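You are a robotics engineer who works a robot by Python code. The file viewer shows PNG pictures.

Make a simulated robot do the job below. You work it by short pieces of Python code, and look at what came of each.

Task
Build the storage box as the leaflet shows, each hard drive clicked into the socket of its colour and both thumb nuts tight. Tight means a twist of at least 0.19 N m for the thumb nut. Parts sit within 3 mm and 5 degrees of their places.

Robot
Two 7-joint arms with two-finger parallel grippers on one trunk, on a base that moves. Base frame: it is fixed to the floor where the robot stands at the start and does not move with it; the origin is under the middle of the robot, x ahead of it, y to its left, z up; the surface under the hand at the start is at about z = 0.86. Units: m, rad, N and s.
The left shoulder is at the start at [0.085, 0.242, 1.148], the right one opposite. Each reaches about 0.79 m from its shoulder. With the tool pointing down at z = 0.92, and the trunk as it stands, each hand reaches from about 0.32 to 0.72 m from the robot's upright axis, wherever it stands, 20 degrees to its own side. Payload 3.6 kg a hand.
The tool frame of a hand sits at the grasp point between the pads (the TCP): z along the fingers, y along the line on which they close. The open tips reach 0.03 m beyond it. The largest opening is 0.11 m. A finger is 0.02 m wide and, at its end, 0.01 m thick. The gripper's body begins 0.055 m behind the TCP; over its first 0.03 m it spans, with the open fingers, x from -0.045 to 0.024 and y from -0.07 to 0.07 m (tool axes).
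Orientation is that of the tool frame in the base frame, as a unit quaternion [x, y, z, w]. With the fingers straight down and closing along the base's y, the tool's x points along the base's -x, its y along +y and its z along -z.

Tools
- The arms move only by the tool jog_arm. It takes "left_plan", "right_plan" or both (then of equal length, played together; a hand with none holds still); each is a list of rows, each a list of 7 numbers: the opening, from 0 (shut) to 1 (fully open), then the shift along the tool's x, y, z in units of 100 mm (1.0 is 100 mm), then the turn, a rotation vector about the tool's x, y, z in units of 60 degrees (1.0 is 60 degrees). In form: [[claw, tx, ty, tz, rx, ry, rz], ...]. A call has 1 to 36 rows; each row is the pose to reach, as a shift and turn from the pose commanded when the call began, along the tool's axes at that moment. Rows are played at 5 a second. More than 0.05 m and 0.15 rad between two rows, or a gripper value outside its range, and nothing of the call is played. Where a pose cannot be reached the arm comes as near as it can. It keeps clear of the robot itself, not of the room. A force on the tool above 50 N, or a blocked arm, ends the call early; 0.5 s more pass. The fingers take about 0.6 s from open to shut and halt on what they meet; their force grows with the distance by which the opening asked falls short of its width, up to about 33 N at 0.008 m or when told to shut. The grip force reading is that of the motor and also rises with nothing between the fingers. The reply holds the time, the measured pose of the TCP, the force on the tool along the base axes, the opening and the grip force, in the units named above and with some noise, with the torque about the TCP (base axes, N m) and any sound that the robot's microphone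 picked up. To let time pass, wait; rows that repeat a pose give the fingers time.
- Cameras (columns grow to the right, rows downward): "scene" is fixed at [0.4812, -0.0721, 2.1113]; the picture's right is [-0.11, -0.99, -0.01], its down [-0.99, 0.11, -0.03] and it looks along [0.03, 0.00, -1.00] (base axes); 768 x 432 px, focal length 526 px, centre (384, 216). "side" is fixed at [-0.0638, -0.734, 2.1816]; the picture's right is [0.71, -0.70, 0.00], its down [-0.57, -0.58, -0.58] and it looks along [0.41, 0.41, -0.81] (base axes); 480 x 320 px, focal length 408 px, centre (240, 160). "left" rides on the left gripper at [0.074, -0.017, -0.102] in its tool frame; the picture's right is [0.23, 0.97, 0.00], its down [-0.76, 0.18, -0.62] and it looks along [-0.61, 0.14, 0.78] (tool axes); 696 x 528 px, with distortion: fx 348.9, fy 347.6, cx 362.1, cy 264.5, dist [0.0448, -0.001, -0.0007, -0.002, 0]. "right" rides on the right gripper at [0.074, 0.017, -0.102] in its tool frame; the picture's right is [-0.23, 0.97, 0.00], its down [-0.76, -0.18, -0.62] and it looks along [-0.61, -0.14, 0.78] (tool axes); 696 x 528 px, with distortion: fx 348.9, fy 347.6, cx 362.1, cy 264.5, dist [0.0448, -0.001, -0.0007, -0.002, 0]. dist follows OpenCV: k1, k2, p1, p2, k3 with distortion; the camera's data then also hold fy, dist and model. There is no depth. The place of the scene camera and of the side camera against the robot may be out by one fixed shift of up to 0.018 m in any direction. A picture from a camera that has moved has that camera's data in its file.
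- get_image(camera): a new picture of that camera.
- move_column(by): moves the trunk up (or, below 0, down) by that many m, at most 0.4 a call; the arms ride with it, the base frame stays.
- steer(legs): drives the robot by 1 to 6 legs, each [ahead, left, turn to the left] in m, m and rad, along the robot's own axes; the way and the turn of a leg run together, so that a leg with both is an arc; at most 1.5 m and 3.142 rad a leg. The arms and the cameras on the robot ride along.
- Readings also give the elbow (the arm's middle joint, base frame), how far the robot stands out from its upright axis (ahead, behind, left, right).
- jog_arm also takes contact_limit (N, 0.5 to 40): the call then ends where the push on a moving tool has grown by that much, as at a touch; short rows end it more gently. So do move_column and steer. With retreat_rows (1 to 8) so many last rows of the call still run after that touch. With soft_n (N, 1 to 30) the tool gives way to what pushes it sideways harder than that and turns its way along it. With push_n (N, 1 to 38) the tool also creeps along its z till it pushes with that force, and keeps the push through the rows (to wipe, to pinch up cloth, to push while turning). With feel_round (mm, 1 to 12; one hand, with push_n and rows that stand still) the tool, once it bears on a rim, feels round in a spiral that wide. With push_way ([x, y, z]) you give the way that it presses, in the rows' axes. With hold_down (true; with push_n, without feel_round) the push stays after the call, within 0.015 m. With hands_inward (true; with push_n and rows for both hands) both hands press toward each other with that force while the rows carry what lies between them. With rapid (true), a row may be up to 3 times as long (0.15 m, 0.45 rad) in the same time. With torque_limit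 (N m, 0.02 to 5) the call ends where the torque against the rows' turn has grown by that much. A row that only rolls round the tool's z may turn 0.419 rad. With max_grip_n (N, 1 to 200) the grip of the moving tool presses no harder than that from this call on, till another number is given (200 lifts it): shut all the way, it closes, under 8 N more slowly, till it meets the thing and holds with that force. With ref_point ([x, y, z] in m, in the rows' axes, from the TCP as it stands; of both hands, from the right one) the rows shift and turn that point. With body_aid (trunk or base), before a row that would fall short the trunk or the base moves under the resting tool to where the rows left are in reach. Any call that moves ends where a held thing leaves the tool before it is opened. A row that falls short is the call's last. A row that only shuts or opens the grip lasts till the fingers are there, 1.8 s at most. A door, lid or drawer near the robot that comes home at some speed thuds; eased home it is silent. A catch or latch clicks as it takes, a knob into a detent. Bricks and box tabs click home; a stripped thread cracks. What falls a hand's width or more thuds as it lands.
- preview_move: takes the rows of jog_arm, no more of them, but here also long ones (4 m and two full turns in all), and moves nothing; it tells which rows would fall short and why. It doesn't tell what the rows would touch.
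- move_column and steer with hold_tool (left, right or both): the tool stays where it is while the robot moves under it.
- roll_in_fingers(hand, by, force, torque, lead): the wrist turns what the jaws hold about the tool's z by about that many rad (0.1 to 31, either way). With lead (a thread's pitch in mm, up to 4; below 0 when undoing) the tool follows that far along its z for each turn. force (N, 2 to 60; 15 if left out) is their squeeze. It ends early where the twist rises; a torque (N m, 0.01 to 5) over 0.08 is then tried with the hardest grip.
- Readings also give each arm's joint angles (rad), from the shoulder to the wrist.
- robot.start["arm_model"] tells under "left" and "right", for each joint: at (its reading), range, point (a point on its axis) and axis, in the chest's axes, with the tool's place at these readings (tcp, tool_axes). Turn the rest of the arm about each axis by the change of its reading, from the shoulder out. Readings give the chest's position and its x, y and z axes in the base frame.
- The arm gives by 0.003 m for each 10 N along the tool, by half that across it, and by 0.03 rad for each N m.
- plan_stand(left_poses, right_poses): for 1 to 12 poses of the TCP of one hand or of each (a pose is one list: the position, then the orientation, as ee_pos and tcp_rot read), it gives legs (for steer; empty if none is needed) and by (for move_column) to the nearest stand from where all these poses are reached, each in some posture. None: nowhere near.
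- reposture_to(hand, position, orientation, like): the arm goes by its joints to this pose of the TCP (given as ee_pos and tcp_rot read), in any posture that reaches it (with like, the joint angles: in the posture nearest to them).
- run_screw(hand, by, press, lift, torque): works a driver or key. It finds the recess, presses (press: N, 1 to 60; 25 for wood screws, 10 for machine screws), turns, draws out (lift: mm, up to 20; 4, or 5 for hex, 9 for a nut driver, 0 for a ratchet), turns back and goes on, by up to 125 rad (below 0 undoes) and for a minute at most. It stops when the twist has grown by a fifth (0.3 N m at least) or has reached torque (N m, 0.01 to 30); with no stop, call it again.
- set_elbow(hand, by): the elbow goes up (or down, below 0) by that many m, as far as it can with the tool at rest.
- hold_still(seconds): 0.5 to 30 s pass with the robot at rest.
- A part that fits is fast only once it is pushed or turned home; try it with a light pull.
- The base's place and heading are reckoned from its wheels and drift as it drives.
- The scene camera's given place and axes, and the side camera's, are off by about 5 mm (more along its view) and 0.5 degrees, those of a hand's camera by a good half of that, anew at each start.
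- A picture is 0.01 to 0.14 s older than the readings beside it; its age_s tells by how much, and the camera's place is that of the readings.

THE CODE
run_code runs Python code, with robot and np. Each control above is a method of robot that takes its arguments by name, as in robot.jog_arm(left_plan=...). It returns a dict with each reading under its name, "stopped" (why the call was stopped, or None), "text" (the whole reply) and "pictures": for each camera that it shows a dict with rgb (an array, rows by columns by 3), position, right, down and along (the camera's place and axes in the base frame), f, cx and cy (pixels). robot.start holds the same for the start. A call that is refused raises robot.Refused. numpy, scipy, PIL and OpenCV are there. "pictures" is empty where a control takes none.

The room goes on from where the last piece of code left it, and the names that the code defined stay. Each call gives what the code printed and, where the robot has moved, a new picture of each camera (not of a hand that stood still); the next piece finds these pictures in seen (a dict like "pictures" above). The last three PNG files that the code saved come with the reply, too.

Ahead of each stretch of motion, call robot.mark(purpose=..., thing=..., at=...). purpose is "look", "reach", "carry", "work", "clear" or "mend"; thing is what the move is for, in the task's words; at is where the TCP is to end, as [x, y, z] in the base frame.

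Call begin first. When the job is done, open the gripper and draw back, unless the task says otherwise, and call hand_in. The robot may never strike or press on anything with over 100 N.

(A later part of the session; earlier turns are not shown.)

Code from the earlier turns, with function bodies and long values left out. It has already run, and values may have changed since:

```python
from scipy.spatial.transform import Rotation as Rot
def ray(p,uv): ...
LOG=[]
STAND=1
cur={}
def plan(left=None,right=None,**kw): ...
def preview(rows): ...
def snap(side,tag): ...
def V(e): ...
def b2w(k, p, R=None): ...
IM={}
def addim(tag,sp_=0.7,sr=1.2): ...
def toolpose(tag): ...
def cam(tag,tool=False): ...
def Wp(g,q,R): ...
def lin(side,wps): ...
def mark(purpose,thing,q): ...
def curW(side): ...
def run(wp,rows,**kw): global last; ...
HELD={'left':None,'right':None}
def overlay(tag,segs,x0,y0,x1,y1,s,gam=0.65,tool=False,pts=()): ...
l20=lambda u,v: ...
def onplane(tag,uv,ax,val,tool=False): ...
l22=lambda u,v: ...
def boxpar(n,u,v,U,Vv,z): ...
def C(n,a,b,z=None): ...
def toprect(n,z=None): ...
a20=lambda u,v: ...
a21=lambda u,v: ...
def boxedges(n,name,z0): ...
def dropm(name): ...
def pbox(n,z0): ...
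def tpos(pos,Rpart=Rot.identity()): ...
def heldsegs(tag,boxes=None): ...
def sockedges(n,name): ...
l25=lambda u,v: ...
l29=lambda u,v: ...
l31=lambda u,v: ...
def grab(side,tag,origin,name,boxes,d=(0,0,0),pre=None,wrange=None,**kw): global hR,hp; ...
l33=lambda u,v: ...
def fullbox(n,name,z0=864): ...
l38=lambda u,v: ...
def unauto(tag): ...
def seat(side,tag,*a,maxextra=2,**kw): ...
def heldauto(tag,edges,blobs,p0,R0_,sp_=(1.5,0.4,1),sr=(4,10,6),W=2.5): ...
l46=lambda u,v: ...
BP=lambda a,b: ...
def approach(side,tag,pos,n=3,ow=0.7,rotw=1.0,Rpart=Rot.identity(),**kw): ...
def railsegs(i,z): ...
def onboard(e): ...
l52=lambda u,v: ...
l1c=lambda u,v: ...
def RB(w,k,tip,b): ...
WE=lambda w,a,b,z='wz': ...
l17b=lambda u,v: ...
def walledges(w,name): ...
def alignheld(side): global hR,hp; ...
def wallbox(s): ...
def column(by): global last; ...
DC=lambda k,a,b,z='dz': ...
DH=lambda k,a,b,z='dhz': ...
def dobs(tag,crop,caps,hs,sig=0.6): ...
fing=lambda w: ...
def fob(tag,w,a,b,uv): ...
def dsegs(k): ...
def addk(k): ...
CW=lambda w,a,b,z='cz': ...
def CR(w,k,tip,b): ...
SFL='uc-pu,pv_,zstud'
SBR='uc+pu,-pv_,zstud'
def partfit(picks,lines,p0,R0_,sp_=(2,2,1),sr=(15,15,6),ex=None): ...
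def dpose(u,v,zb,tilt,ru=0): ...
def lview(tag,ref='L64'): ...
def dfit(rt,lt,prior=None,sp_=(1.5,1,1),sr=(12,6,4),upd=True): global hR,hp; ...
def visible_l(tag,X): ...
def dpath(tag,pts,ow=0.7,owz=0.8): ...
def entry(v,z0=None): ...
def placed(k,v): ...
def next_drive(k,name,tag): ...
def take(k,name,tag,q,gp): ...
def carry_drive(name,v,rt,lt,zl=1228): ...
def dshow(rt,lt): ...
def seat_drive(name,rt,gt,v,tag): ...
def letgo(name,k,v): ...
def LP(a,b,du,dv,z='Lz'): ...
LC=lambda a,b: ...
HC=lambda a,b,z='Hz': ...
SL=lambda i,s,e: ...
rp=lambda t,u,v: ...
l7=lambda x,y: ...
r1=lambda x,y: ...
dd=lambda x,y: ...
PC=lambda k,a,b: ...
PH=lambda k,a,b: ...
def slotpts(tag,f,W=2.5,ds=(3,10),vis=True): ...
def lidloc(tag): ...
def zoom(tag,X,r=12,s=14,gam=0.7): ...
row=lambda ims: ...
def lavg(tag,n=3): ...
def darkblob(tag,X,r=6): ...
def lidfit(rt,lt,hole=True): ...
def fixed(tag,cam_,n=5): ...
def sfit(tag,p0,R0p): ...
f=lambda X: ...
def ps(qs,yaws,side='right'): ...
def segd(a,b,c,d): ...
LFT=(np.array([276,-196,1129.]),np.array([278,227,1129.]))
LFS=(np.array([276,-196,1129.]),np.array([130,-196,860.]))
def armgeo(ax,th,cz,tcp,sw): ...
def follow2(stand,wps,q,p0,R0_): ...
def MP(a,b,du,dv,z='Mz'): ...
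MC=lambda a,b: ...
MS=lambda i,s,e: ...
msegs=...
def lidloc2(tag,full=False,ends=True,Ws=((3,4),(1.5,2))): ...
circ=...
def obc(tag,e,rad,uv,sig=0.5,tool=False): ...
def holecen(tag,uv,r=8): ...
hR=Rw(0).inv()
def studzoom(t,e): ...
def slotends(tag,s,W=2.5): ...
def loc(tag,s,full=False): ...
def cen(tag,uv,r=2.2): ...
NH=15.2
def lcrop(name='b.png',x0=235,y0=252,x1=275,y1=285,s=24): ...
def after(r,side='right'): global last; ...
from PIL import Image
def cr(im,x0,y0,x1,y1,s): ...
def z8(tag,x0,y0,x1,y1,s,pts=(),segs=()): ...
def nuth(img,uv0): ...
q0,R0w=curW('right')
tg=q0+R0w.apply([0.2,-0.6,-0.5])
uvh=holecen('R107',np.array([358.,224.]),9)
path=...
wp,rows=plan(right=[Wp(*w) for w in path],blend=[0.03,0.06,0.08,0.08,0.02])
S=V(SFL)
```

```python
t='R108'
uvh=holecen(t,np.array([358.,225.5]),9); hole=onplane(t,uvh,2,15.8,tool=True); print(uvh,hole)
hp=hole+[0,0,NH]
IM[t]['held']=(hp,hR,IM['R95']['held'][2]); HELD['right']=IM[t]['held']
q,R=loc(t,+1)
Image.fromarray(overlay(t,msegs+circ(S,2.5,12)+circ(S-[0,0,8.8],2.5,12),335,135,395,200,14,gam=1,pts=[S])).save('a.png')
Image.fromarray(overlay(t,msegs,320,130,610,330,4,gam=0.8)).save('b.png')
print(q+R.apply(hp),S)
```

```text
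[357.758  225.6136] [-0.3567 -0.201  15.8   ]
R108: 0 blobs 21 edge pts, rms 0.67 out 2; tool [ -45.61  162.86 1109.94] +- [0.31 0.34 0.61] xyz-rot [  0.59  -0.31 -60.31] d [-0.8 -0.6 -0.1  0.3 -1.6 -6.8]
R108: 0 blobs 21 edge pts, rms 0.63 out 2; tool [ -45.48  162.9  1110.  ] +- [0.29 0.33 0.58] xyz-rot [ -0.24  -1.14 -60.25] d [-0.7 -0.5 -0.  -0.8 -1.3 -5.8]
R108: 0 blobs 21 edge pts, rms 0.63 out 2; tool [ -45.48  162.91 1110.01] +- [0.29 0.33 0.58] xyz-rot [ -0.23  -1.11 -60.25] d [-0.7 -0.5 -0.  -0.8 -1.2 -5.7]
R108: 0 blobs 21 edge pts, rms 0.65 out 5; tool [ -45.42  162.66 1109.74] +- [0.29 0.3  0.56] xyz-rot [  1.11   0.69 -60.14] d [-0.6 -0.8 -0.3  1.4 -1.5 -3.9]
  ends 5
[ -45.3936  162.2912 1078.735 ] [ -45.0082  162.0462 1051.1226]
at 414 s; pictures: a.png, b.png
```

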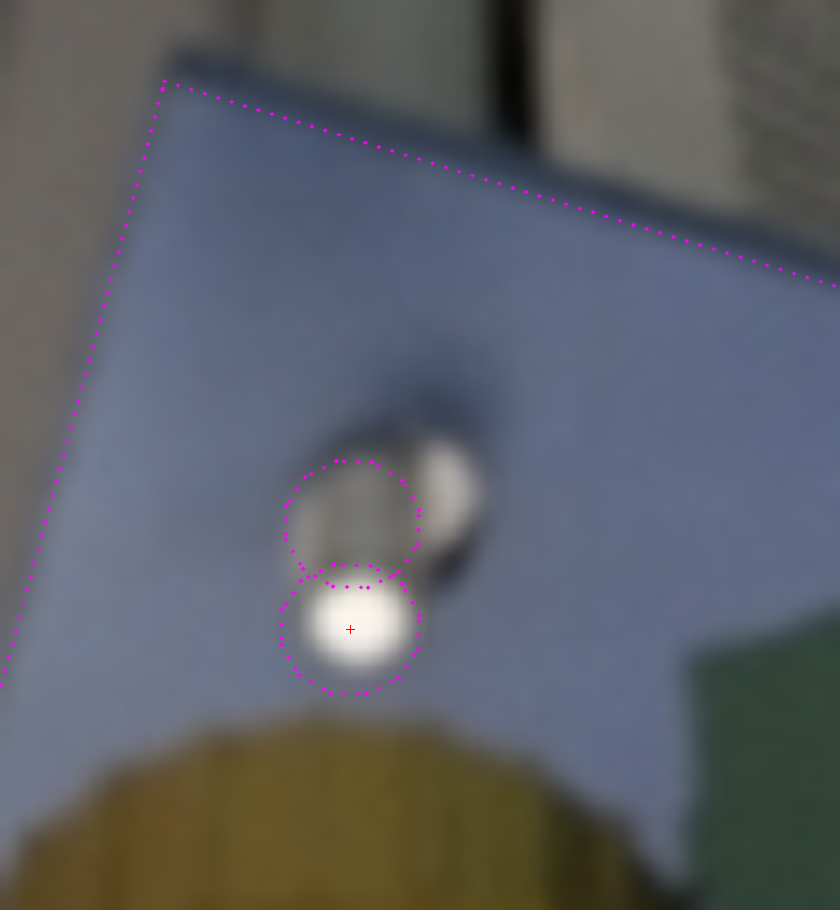

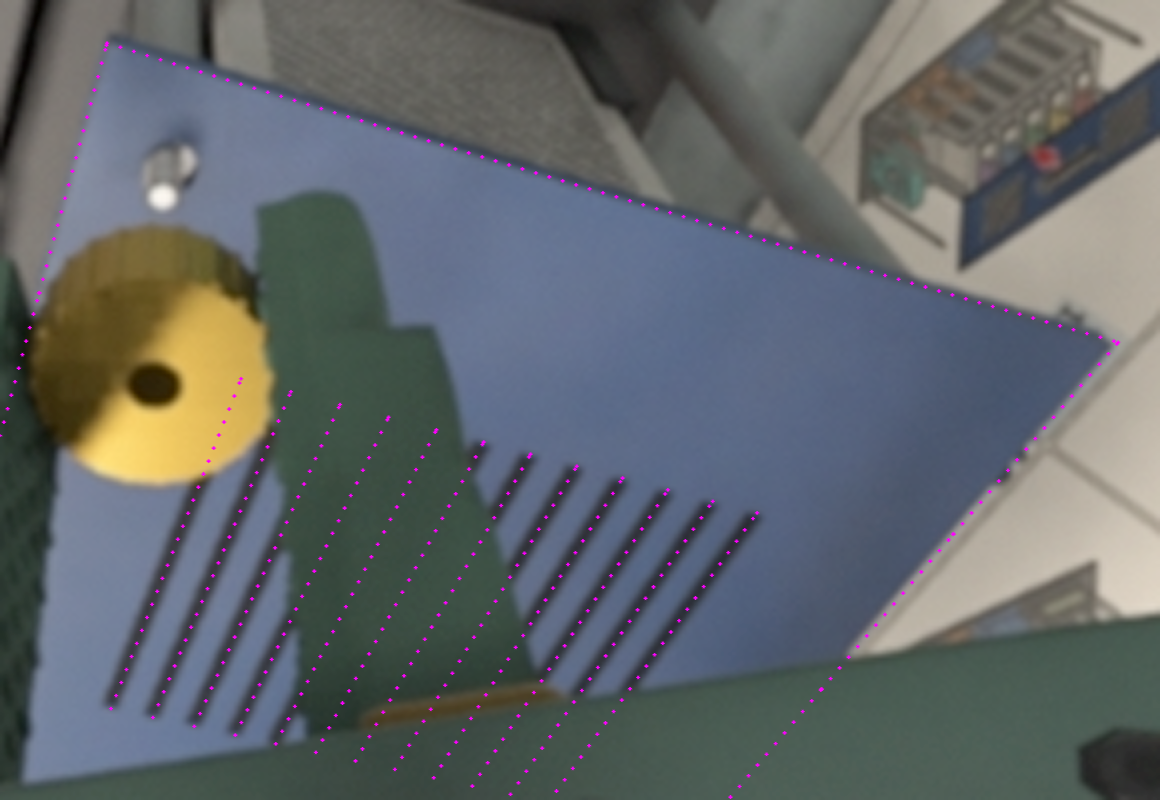

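```python
Sd=onplane(t,[360.2,179.0],2,1051.1); print(Sd)
Sx=(2*Sd+S)/3
nut=q+R.apply(hp); q0,_=curW('right')
d=Sx-nut; d[:2]+=[0.1,0.35]
a=q0+[d[0],d[1],0]; zc=q0[2]-(q[2]-1074.5)
zs=[1101,1092,1085,1082,1079.5,1077,1075,1073.5]
wps=[Wp(0,[a[0],a[1],q0[2]-(q[2]-z)],-60) for z in zs]
mark('carry','thumb nut',[a[0],a[1],1075.5])
wp,rows=lin('right',wps)
r=run(wp,rows,contact_limit=4); snap('right','R109'); addim('R109',1.2,4)
t='R109'; IM[t]['held']=HELD['right']
q,R=loc(t,+1); print(q+R.apply(hp))
Image.fromarray(overlay(t,msegs+circ(S,2.5,12),300,130,480,300,6,gam=0.8,pts=[S])).save('a.png')
lcrop('b.png',387,255,427,288,24)
```

```text
[ -44.7572  162.3825 1051.1   ]
right t=416.6 stop=stopped in row 8 (right hand): the force on the tool changed by as much as was asked; the commanded pose now lies on the row's line, as far along as the tool got at [ -44.6  163.6 1077.3] err [-0.4  0.9  3.6] rot [-3.   6.2  1.2] F [-2.9 -1.8 -1.5] M [-0.02 -0.    0.02] w 23.7 gf 33.6
   q [ 1.69  0.03 -1.42  1.04 -2.36  2.1  -0.75]
  >> ["stopped in row 8 (right hand): the force on the tool changed by as much as was asked; the commanded pose now lies on the row's line, as far along as the tool got"]
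R109: 0 blobs 6 edge pts, rms 0.08 out 0; tool [ -44.59  163.05 1077.56] +- [0.28 0.53 1.1 ] xyz-rot [ -6.78   0.09 -59.97] d [-0.  -0.5  0.2 -0.2 -0.3 -0.7]
R109: 0 blobs 6 edge pts, rms 0.08 out 0; tool [ -44.6   163.04 1077.56] +- [0.28 0.53 1.1 ] xyz-rot [ -6.77   0.09 -59.97] d [-0.  -0.5  0.2 -0.2 -0.3 -0.7]
R109: 0 blobs 6 edge pts, rms 0.08 out 0; tool [ -44.6   163.04 1077.56] +- [0.28 0.53 1.1 ] xyz-rot [ -6.79   0.1  -59.97] d [-0.  -0.5  0.2 -0.2 -0.3 -0.6]
R109: 0 blobs 6 edge pts, rms 0.27 out 0; tool [ -44.57  162.74 1076.64] +- [0.28 0.48 0.89] xyz-rot [ -6.03   0.72 -60.04] d [ 0.  -0.8 -0.7  0.7 -0.6 -1.9]
  ends 1
[ -44.7352  162.2603 1045.6384]
at 417 s; pictures: scene, right, side, a.png, b.png
```

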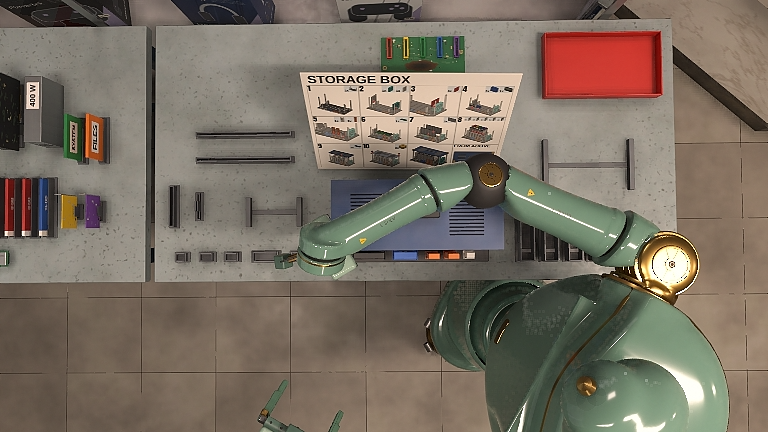

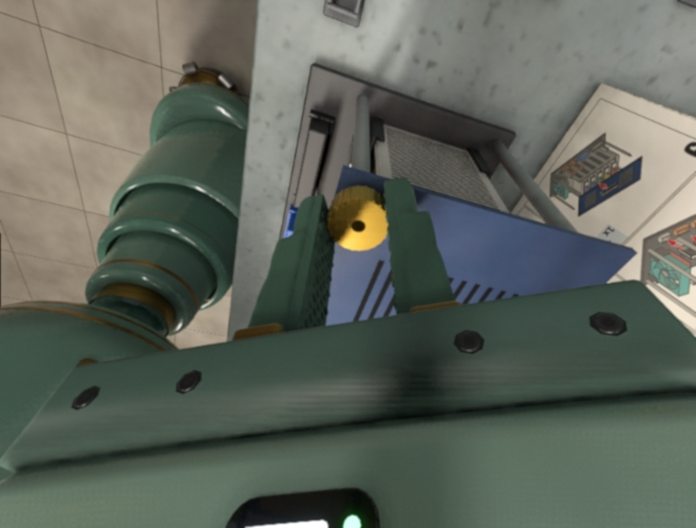

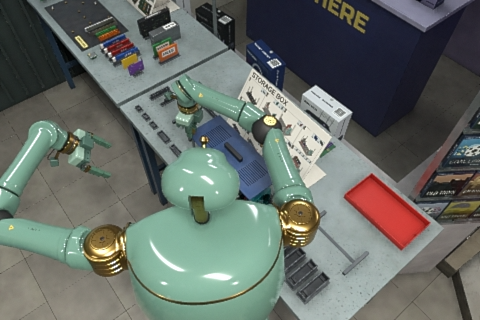

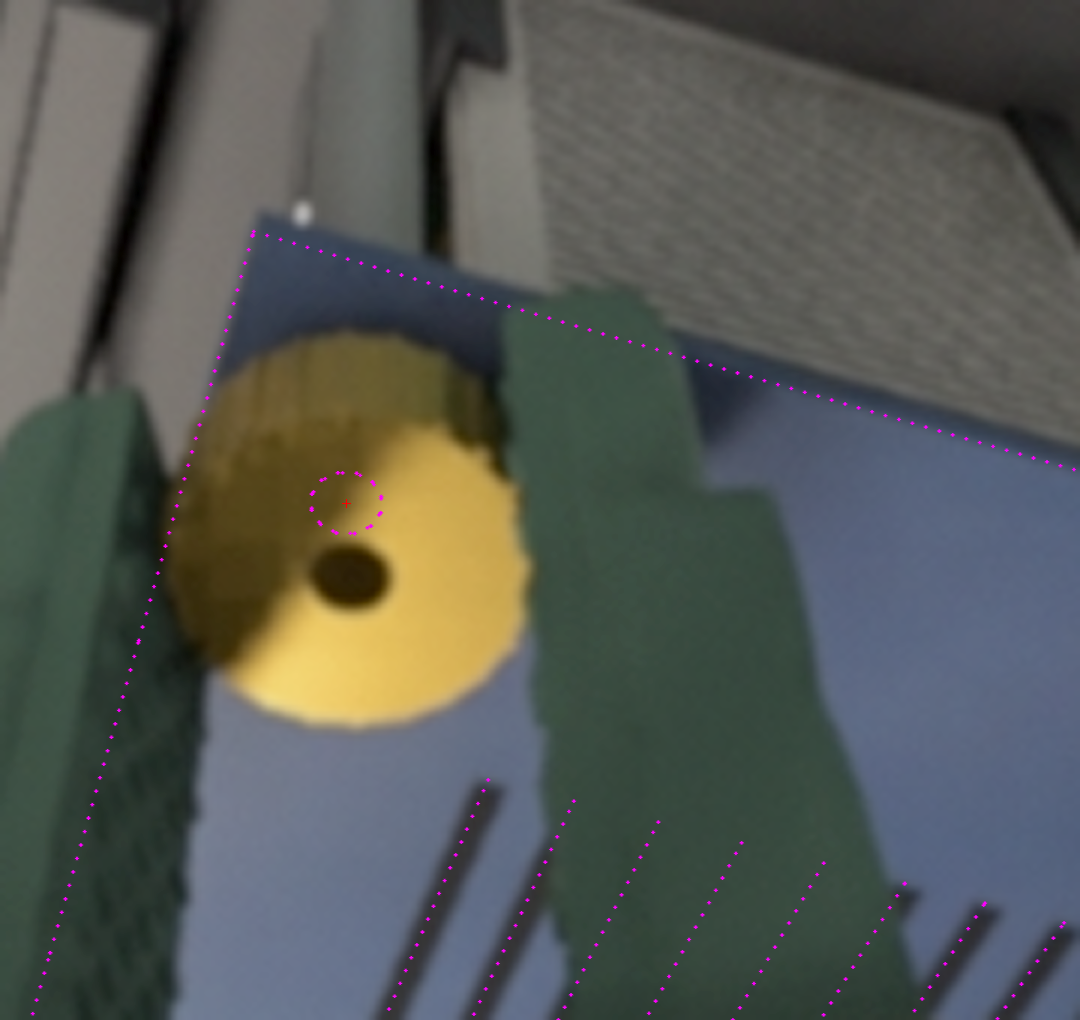

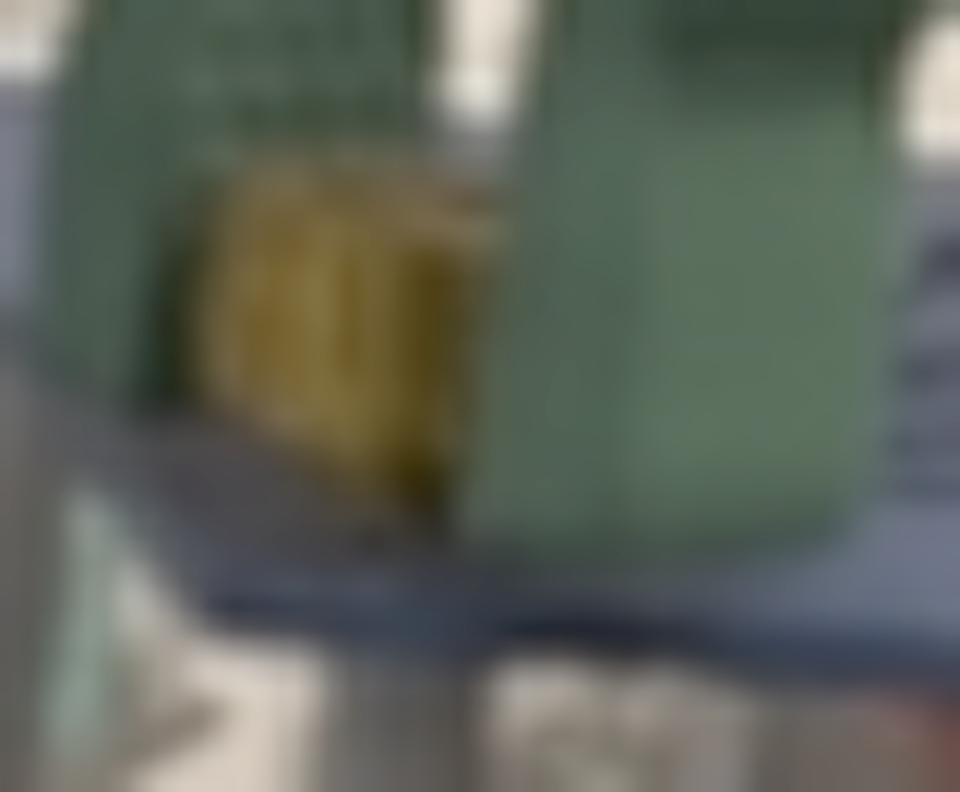

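```python
_,Rc=curW('right'); sh=Rc.inv().apply([-0.35,-0.2,0])/100
rows=[[0.0,sh[0],sh[1],0,0,0,k*0.4/(np.pi/3)] for k in range(1,9)]
mark('work','thumb nut',[-45,162,1075.5])
r=robot.jog_arm(right_plan=rows,push_n=4,torque_limit=0.15,ref_point=[float(v)/1000 for v in hp]); after(r); cur['right']['g']=0.0
print(r['stopped'])
snap('right','R110'); addim('R110',1.2,4)
t='R110'; IM[t]['held']=HELD['right']
uvh=holecen(t,np.array([358.,225.5]),9); print(uvh,onplane(t,uvh,2,15.8,tool=True))
Image.fromarray(overlay(t,msegs+circ(S,2.5,12),270,130,450,300,6,gam=0.8,pts=[S])).save('a.png')
lcrop('b.png',387,255,427,288,24)
```

```text
t 418.6 at [ -44.2  162.2 1075.8] rot [ -2.5  -2.2 116.6] F [-0.9  0.   2.7] M [-0.01  0.03 -0.01] w 0.0237 gf 33.1 q [ 1.52 -0.02 -1.1   1.06 -2.88  2.41  2.22]
  >> ["right joints allow a turn about the tool's z of: [0.698, -5.585]"]
None
[358.0661 225.5949] [-0.3753 -0.0795 15.8   ]
at 419 s; pictures: scene, right, side, a.png, b.png
```

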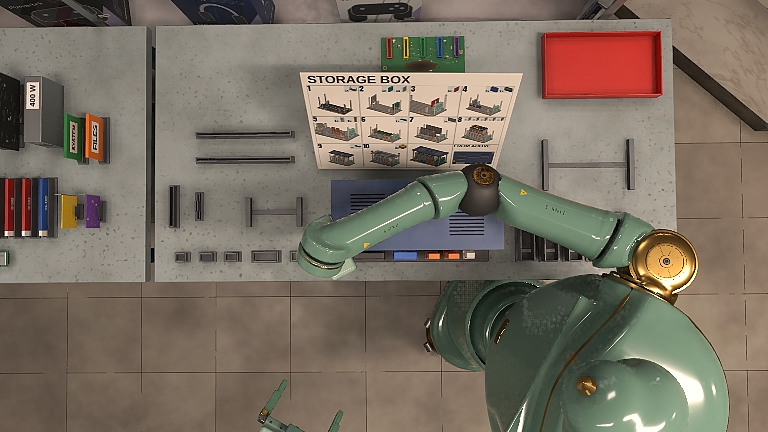

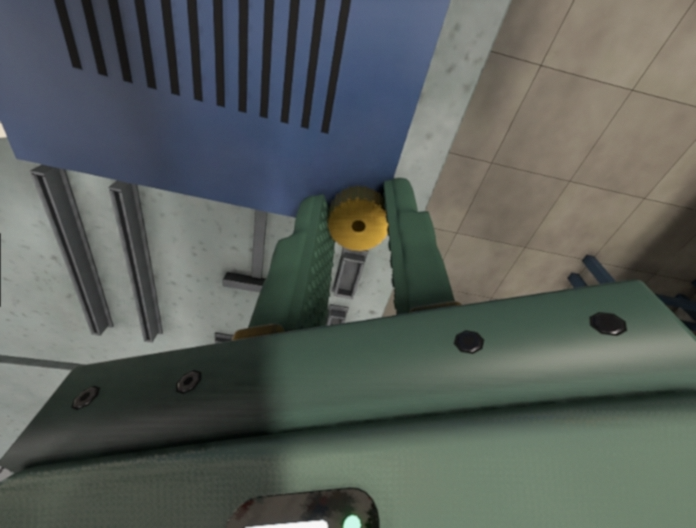

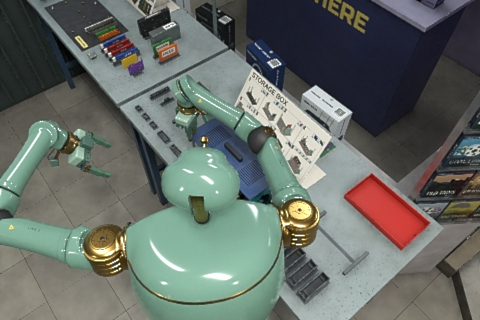

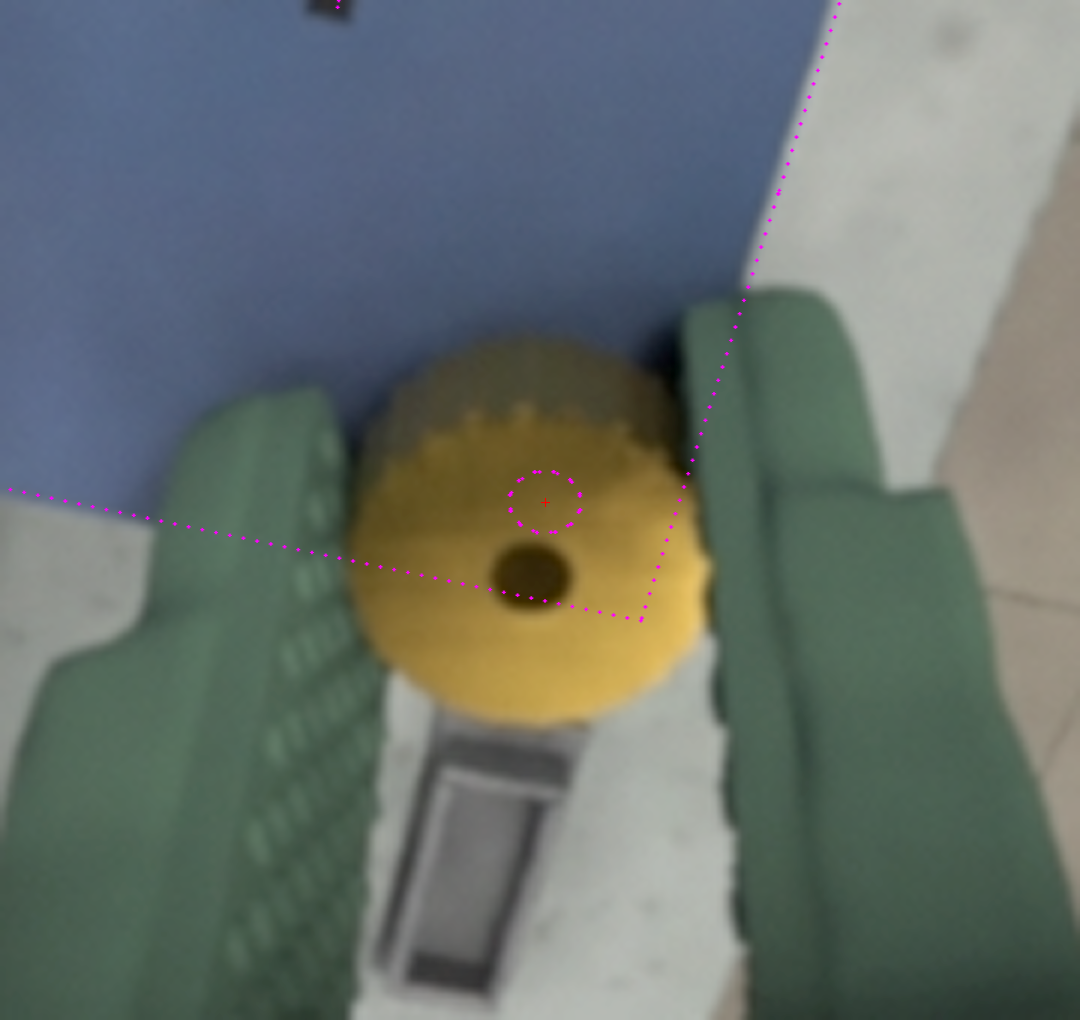

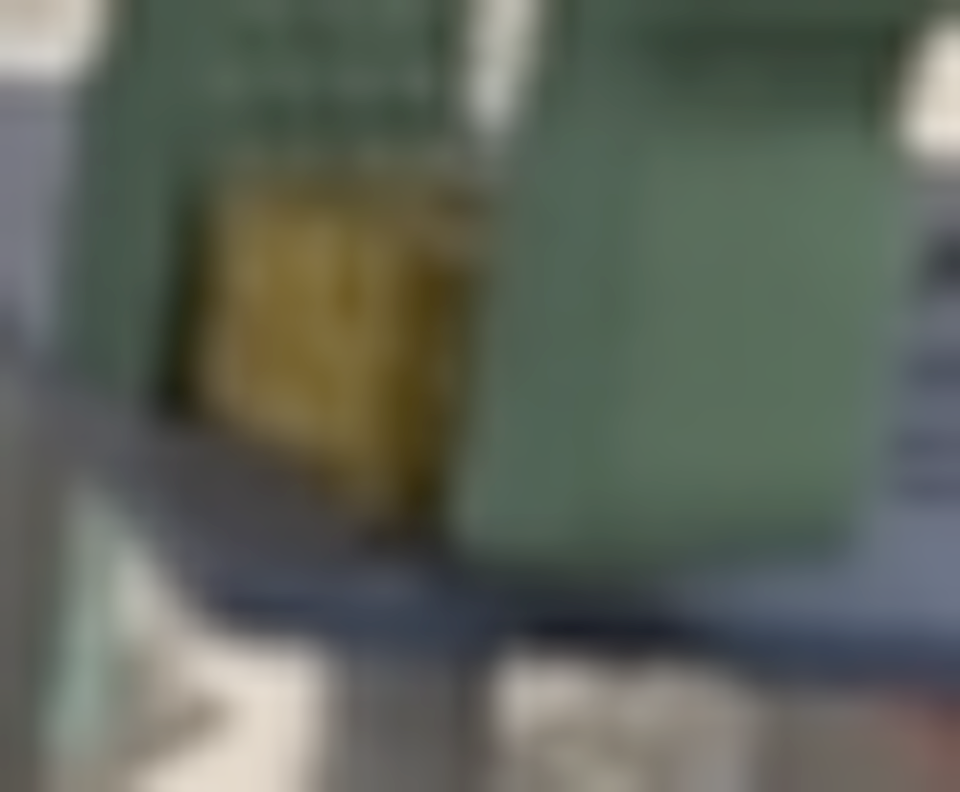

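```python
q,R=loc('R110',+1); print(q+R.apply(hp))
mark('work','thumb nut',[-45,162,1073.5])
r=robot.roll_in_fingers(hand='right',by=26,torque=0.27,lead=0.8); after(r); print(r['stopped'])
snap('right','R111'); addim('R111',1.2,4)
t='R111'; IM[t]['held']=HELD['right']
q,R=loc(t,+1)
Image.fromarray(overlay(t,msegs+circ(S,2.5,12),270,130,450,300,6,gam=0.8,pts=[S])).save('a.png')
lcrop('b.png',387,255,427,288,24)
```

```text
R110: 0 blobs 17 edge pts, rms 0.16 out 0; tool [ -44.63  161.77 1075.57] +- [0.19 0.36 0.45] xyz-rot [ -1.76  -2.61 116.63] d [-0.4 -0.4 -0.3  0.1  0.9  0.4]
R110: 0 blobs 17 edge pts, rms 0.14 out 0; tool [ -44.67  161.78 1075.5 ] +- [0.13 0.34 0.29] xyz-rot [ -2.52  -2.43 116.62] d [-0.4 -0.4 -0.3  0.2  0.1  0.2]
R110: 0 blobs 17 edge pts, rms 0.14 out 0; tool [ -44.67  161.78 1075.5 ] +- [0.13 0.34 0.29] xyz-rot [ -2.51  -2.41 116.61] d [-0.4 -0.4 -0.3  0.2  0.1  0.1]
R110: 0 blobs 17 edge pts, rms 0.16 out 0; tool [ -44.71  161.37 1075.7 ] +- [0.11 0.18 0.26] xyz-rot [ -3.48  -5.28 116.67] d [-0.5 -0.8 -0.1  3.2  0.5  1.1]
  ends 12
[ -44.6707  161.9778 1044.7075]
t 483.8 at [ -44.8  163.6 1073.8] rot [-8.2 -4.5 95.5] F [ 0.2  0.4 -0.5] M [-0.01  0.01 -0.02] w 0.038 gf 0.0 q [ 1.82  0.04 -1.7   1.06 -1.99  1.86  2.95]
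  >> ['fingers rolled: 19.199', 'strokes: 7']
None
R111: 0 blobs 17 edge pts, rms 0.15 out 0; tool [ -44.7   162.39 1073.13] +- [0.16 0.4  0.49] xyz-rot [-7.62 -3.91 95.54] d [ 0.1 -1.2 -0.6 -0.6  0.5 -0.1]
R111: 0 blobs 17 edge pts, rms 0.13 out 0; tool [ -44.78  162.47 1072.8 ] +- [0.13 0.38 0.34] xyz-rot [-10.01  -4.17  95.52] d [-0.  -1.1 -1.  -0.1 -1.9 -0.4]
R111: 0 blobs 17 edge pts, rms 0.13 out 0; tool [ -44.78  162.46 1072.8 ] +- [0.13 0.38 0.34] xyz-rot [-9.99 -4.18 95.52] d [-0.  -1.1 -1.  -0.1 -1.9 -0.4]
R111: 0 blobs 17 edge pts, rms 0.14 out 0; tool [ -44.8   162.19 1072.93] +- [0.1  0.18 0.32] xyz-rot [-9.69 -5.68 95.55] d [-0.1 -1.4 -0.8  1.3 -1.4  0.1]
  ends 12
at 484 s; pictures: scene, right, side, a.png, b.png
```

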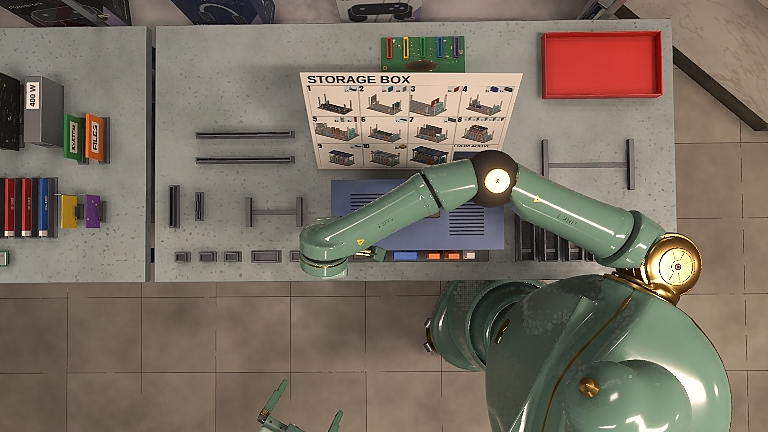

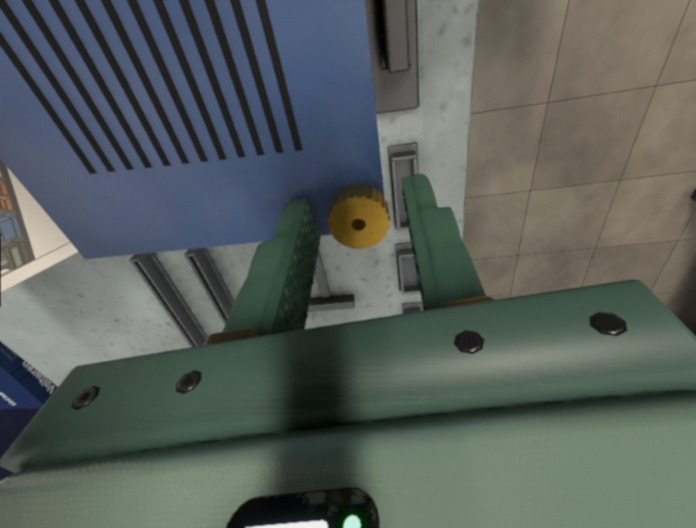

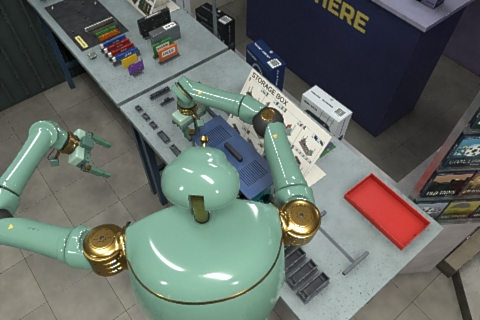

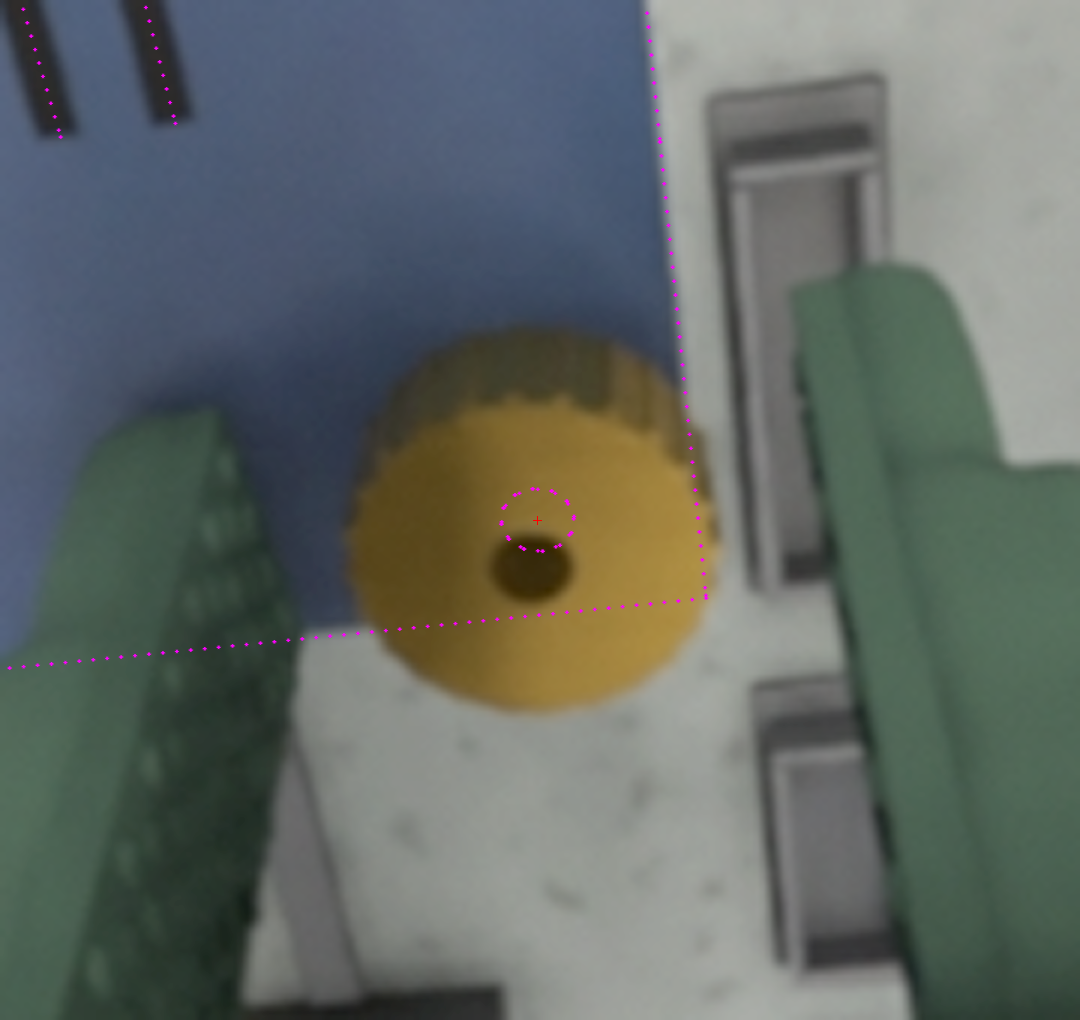

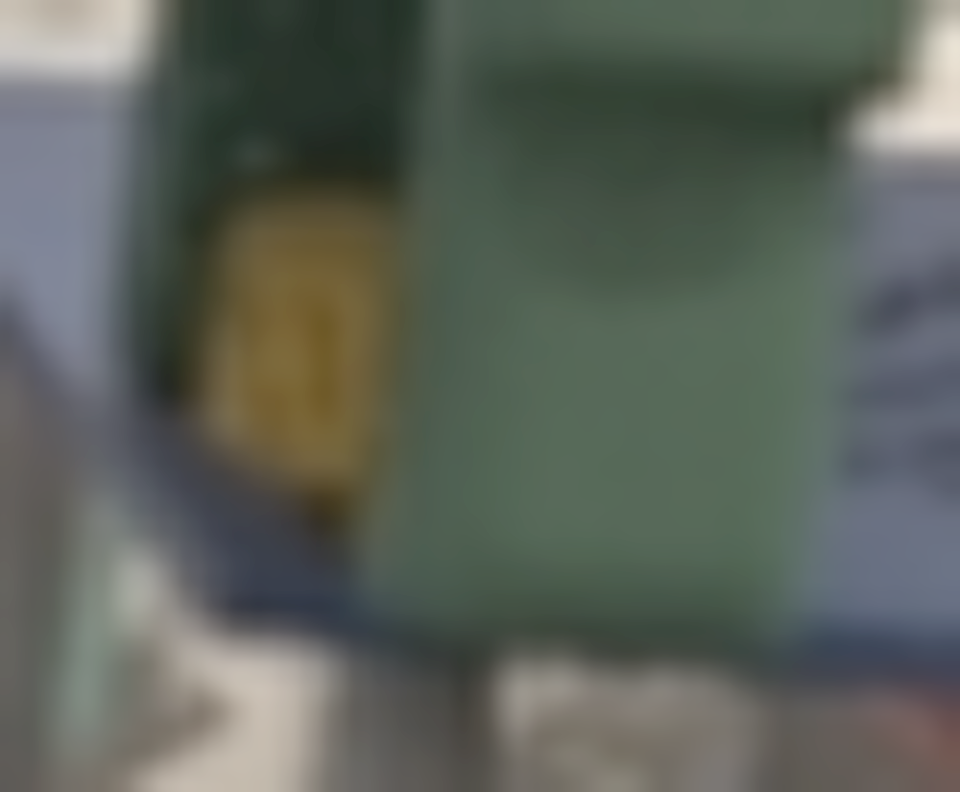

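```python
mark('work','thumb nut',[-45,162,1074.3])
n=8
rows=[[0.345,0,0,-0.015*min(1,k/2),0,0,-k*0.4/(np.pi/3)] for k in range(1,n+1)]
print(robot.preview_move(right_plan=rows)['text'])
r=robot.jog_arm(right_plan=rows); after(r)
if not r['stopped']:
    r=robot.roll_in_fingers(hand='right',by=10,torque=0.27,lead=0.8); after(r); print(r['stopped'])
snap('right','R112'); addim('R112',1.2,4)
t='R112'; IM[t]['held']=HELD['right']
q,R=loc(t,+1)
Image.fromarray(overlay(t,msegs+circ(S,2.5,12),270,130,450,300,6,gam=0.8,pts=[S])).save('a.png')
lcrop('b.png',387,255,427,288,24)
```

```text
every row is in reach
t 485.9 at [ -42.8  163.4 1074.3] rot [  7.1   2.5 -80.7] F [ 1.8 -0.1  1.2] M [0.02 0.   0.  ] w 0.038 gf 0.1 q [ 1.92  0.01 -1.88  1.05 -1.74  1.72 -0.23]
  >> ["right joints allow a turn about the tool's z of: [3.316, -2.793]"]
t 526.2 at [ -44.5  162.1 1073.8] rot [   2.7    8.3 -113.9] F [ 0.2 -0.4 -0.3] M [ 0.02 -0.03 -0.01] w 0.0375 gf 0.1 q [ 1.93  0.01 -1.9   1.06 -1.71  1.7   0.36]
  >> ['fingers rolled: 10.001', 'strokes: 5']
None
R112: 0 blobs 13 edge pts, rms 0.84 out 3; tool [ -44.5   161.58 1073.99] +- [0.5  0.38 1.06] xyz-rot [   0.87    7.33 -113.56] d [ 0.  -0.6  0.2 -0.1  2.   6.4]
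R112: 0 blobs 13 edge pts, rms 0.61 out 3; tool [ -45.16  161.71 1073.17] +- [0.18 0.17 0.32] xyz-rot [   4.97    7.59 -113.79] d [-0.6 -0.4 -0.7 -1.5 -1.8  2.3]
R112: 0 blobs 12 edge pts, rms 0.38 out 1; tool [ -45.13  161.96 1073.17] +- [0.18 0.16 0.32] xyz-rot [   6.02    7.95 -113.89] d [-0.6 -0.2 -0.6 -1.6 -2.9  0.5]
R112: 0 blobs 11 edge pts, rms 0.19 out 0; tool [ -45.11  162.04 1073.15] +- [0.18 0.17 0.31] xyz-rot [   6.34    8.09 -113.93] d [-0.6 -0.1 -0.7 -1.6 -3.3 -0.2]
  ends 9
at 526 s; pictures: scene, right, side, a.png, b.png
```

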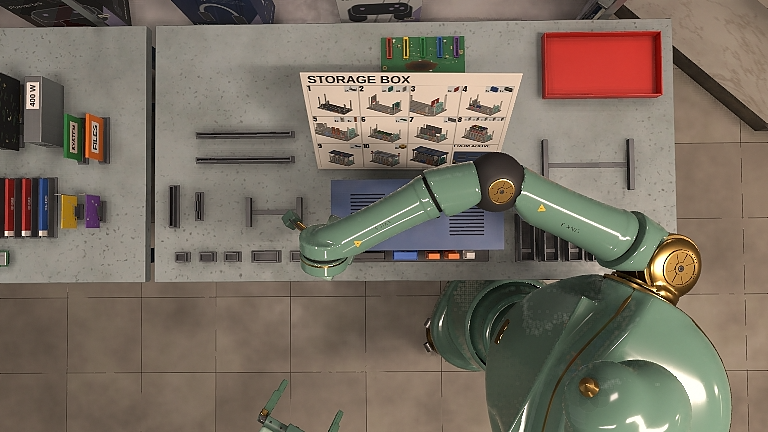

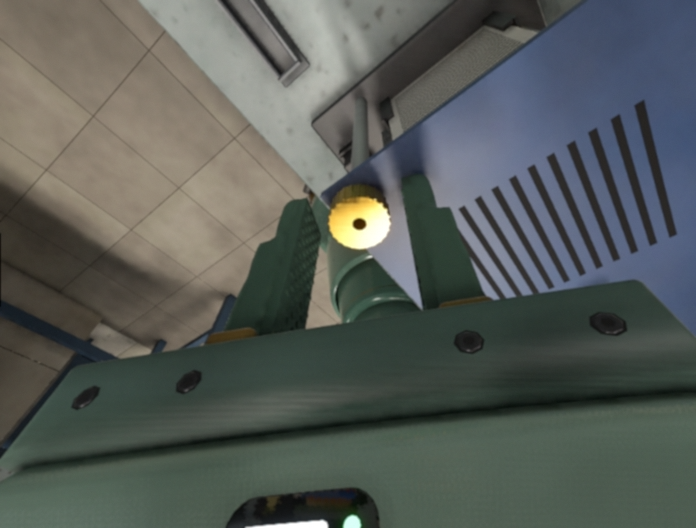

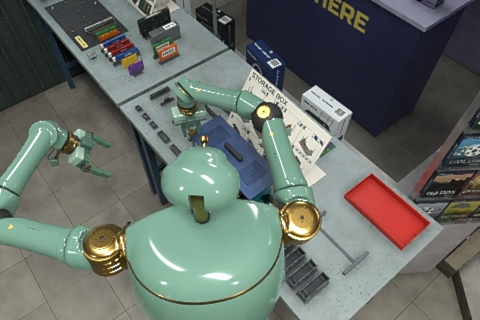

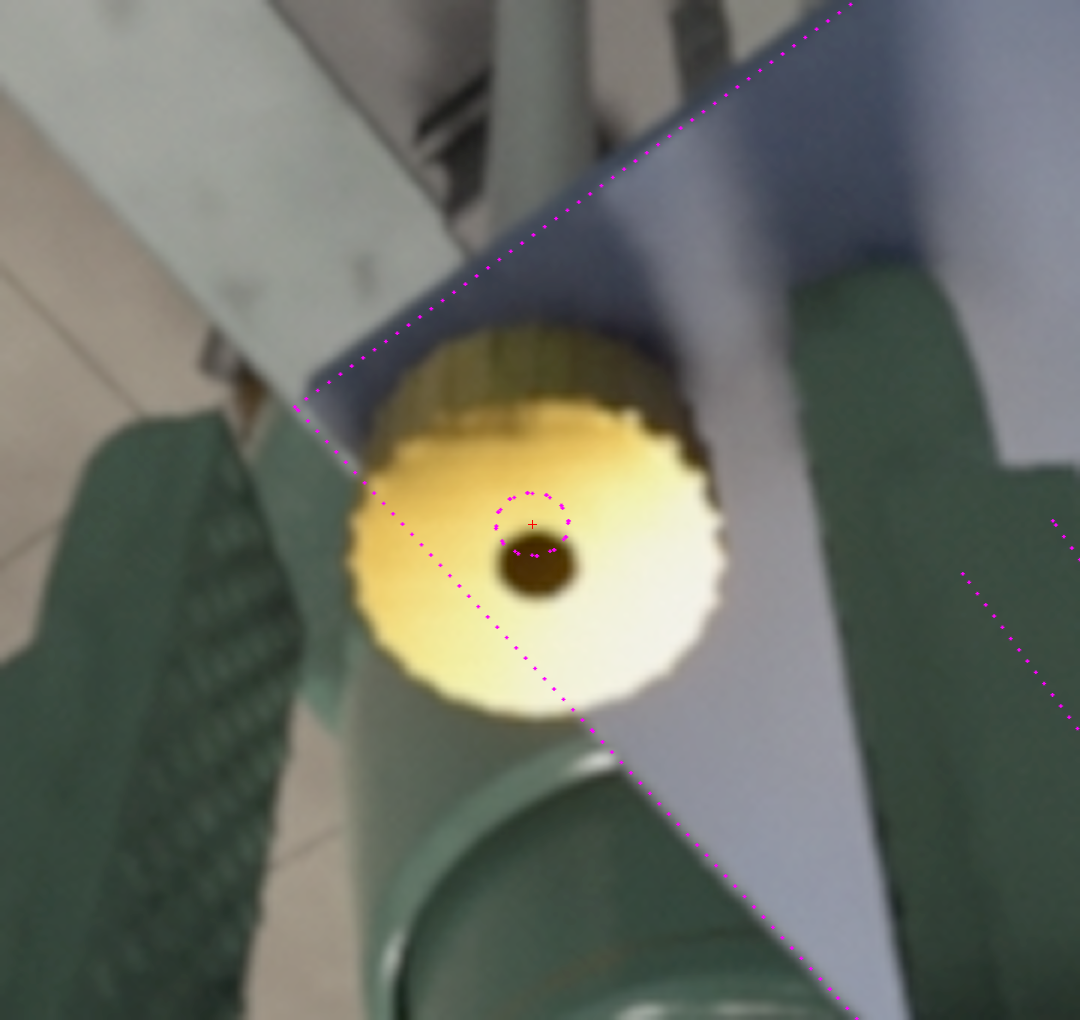

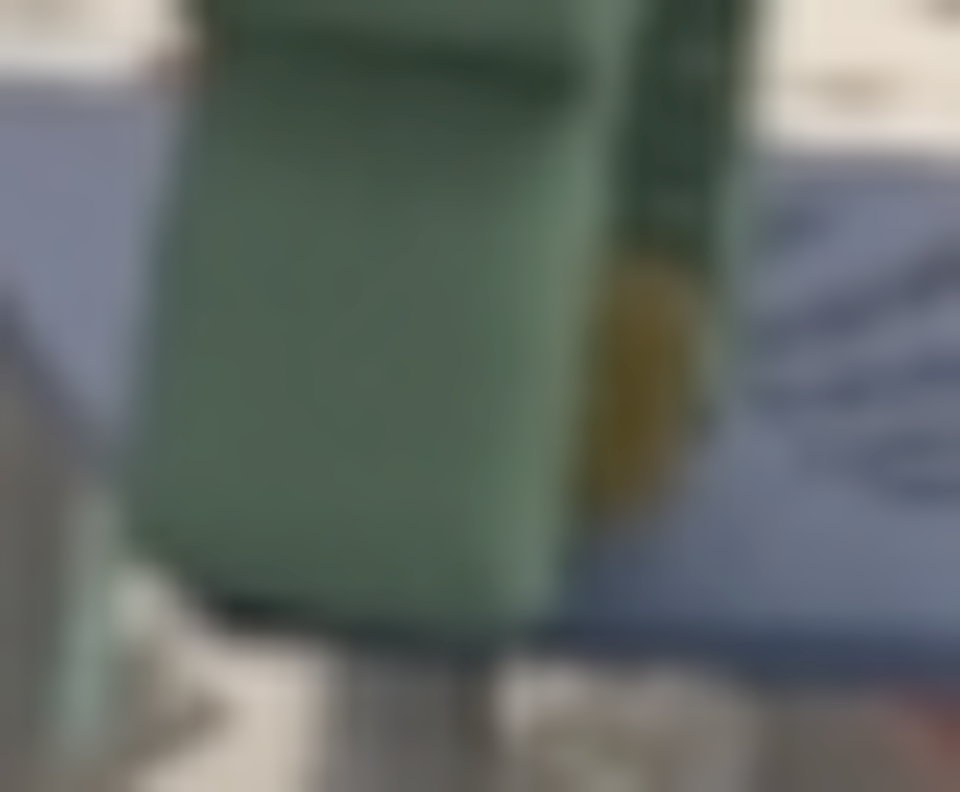

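```python
def nuttop(t,St,uv0=(358.,224.)):
    g=IM[t]['rgb'].astype(float)[...,:2].mean(2); uv=np.array(uv0)
    for _ in range(4):
        x0,y0=np.round(uv).astype(int); yy,xx=np.mgrid[y0-11:y0+12,x0-11:x0+12]; p=g[yy,xx]; rr=np.hypot(xx-uv[0],yy-uv[1])
        lo=np.percentile(p[rr<4],30); A=np.c_[np.ones(((rr>8.5)&(rr<11)).sum()),xx[(rr>8.5)&(rr<11)],yy[(rr>8.5)&(rr<11)]]; c=np.linalg.lstsq(A,p[(rr>8.5)&(rr<11)],rcond=None)[0]; hi=c[0]+c[1]*xx+c[2]*yy
        w=np.clip(((hi-p)/(hi-lo)-0.3)/0.4,0,1)*(rr<9); uv=np.array([(w*xx).sum(),(w*yy).sum()])/w.sum()
    c=cam(t); v=ray(c,uv)[0]; o=c['position']; s=np.dot(St[:2]-o[:2],v[:2])/np.dot(v[:2],v[:2]); P=o+s*v
    return uv.round(2),P.round(2)
for t in ['R99','R100','R101','R102']:
    print(t,toolpose(t)[0].round(1),round(IM[t]['w'],1),nuttop(t,V(SBR)))
for t in ['R109','R110','R111','R112']:
    print(t,toolpose(t)[0].round(1),round(IM[t]['w'],1),nuttop(t,Sx))
for r_ in LOG:
    if 'fingers rolled' in r_.get('text',''): print(r_['time_s'],[l for l in r_['text'].split('\n') if 'rolled' in l or 'strokes' in l or 'stopped' in l])
```

```text
R99 [  74.3 -160.6 1075.4] 23.6 (array([356.97, 222.26]), array([  75.26, -162.02, 1060.45]))
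R100 [  75.  -161.4 1074.1] 37.5 (array([357.83, 225.45]), array([  75.22, -162.05, 1060.05]))
R101 [  75.2 -162.3 1073.3] 37.1 (array([359.19, 225.35]), array([  74.81, -162.49, 1057.58]))
R102 [  74.3 -161.5 1074.4] 23.4 (array([357.82, 224.46]), array([  75.  , -162.16, 1059.76]))
R109 [ -44.6  162.7 1076.6] 23.7 (array([357.55, 225.44]), array([ -44.74,  162.3 , 1060.75]))
R110 [ -44.7  161.4 1075.7] 23.7 (array([358.09, 225.64]), array([ -44.9 ,  162.26, 1059.28]))
R111 [ -44.8  162.2 1072.9] 38.0 (array([358.02, 224.23]), array([ -44.65,  162.24, 1056.82]))
R112 [ -45.1  162.  1073.2] 37.5 (array([358.98, 223.61]), array([ -44.56,  162.05, 1056.78]))
350.5 ['fingers rolled: 16.005', 'strokes: 6']
395.7 ['fingers rolled: 8.308', 'strokes: 5', 'stopped: it turns too hard, or the strokes slip, at about 0.24 N m']
483.8 ['fingers rolled: 19.199', 'strokes: 7']
526.2 ['fingers rolled: 10.001', 'strokes: 5']
at 526 s; pictures: none, as the robot has not moved
```

```python
hole=onplane('R112',np.array([358.98,223.61]),2,15.9,tool=True); print(hole)
mark('work','thumb nut',[-45,162,1074.8])
sh=[hole[0]/100*0.7,hole[1]/100*0.7,-0.016]
rows=[[0.3,*sh,0,0,0],[0.0,*sh,0,0,0]]+[[0.0,*sh,0,0,k*0.05/(np.pi/3)] for k in range(1,35)]
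r=robot.jog_arm(right_plan=rows,torque_limit=0.27,max_grip_n=200); after(r); cur['right']['g']=0.0; print(r['stopped'])
print(r['right_moment'],r['right_wrist_force'])
snap('right','R113'); addim('R113',1.2,4)
t='R113'; IM[t]['held']=HELD['right']
q,R=loc(t,+1); print(nuttop(t,Sx))
```

```text
[ 0.3849  0.4731 15.9   ]
t 529.4 at [ -43.9  162.1 1074.3] rot [  -0.1    9.  -128.8] F [-0.6  0.3 -0.1] M [ 0.03  0.03 -0.12] w 0.0231 gf 32.9 q [ 1.93  0.01 -1.9   1.06 -1.72  1.7   0.62]
  >> ["right joints allow a turn about the tool's z of: [2.443, -3.491]", 'stopped in row 9 (right hand): the torque grew by the amount asked; the commanded pose is now the measured one']
stopped in row 9 (right hand): the torque grew by the amount asked; the commanded pose is now the measured one
[0.03, 0.03, -0.12] [-0.6, 0.4, -0.1]
R113: 0 blobs 9 edge pts, rms 0.65 out 0; tool [ -43.88  161.29 1074.48] +- [1.2  0.31 1.17] xyz-rot [  -0.88    8.11 -128.44] d [-0.  -0.8  0.2 -0.2  1.2  5.5]
R113: 0 blobs 8 edge pts, rms 0.34 out 0; tool [ -44.92  161.44 1074.51] +- [0.17 0.13 0.38] xyz-rot [  -2.53    9.51 -128.72] d [-1.  -0.6  0.2  1.9  1.6  0.6]
R113: 0 blobs 9 edge pts, rms 0.38 out 2; tool [ -44.91  161.5  1074.48] +- [0.17 0.13 0.38] xyz-rot [  -2.09    9.28 -128.73] d [-1.  -0.5  0.2  1.4  1.4  0.4]
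R113: 0 blobs 9 edge pts, rms 0.41 out 3; tool [ -44.91  161.65 1074.15] +- [0.17 0.12 0.35] xyz-rot [   0.23    8.15 -128.76] d [-1.  -0.4 -0.2 -0.9  0.3 -0.1]
  ends 11
(array([357.85, 222.94]), array([ -44.65,  162.01, 1057.45]))
at 529 s; pictures: scene, right, side
```

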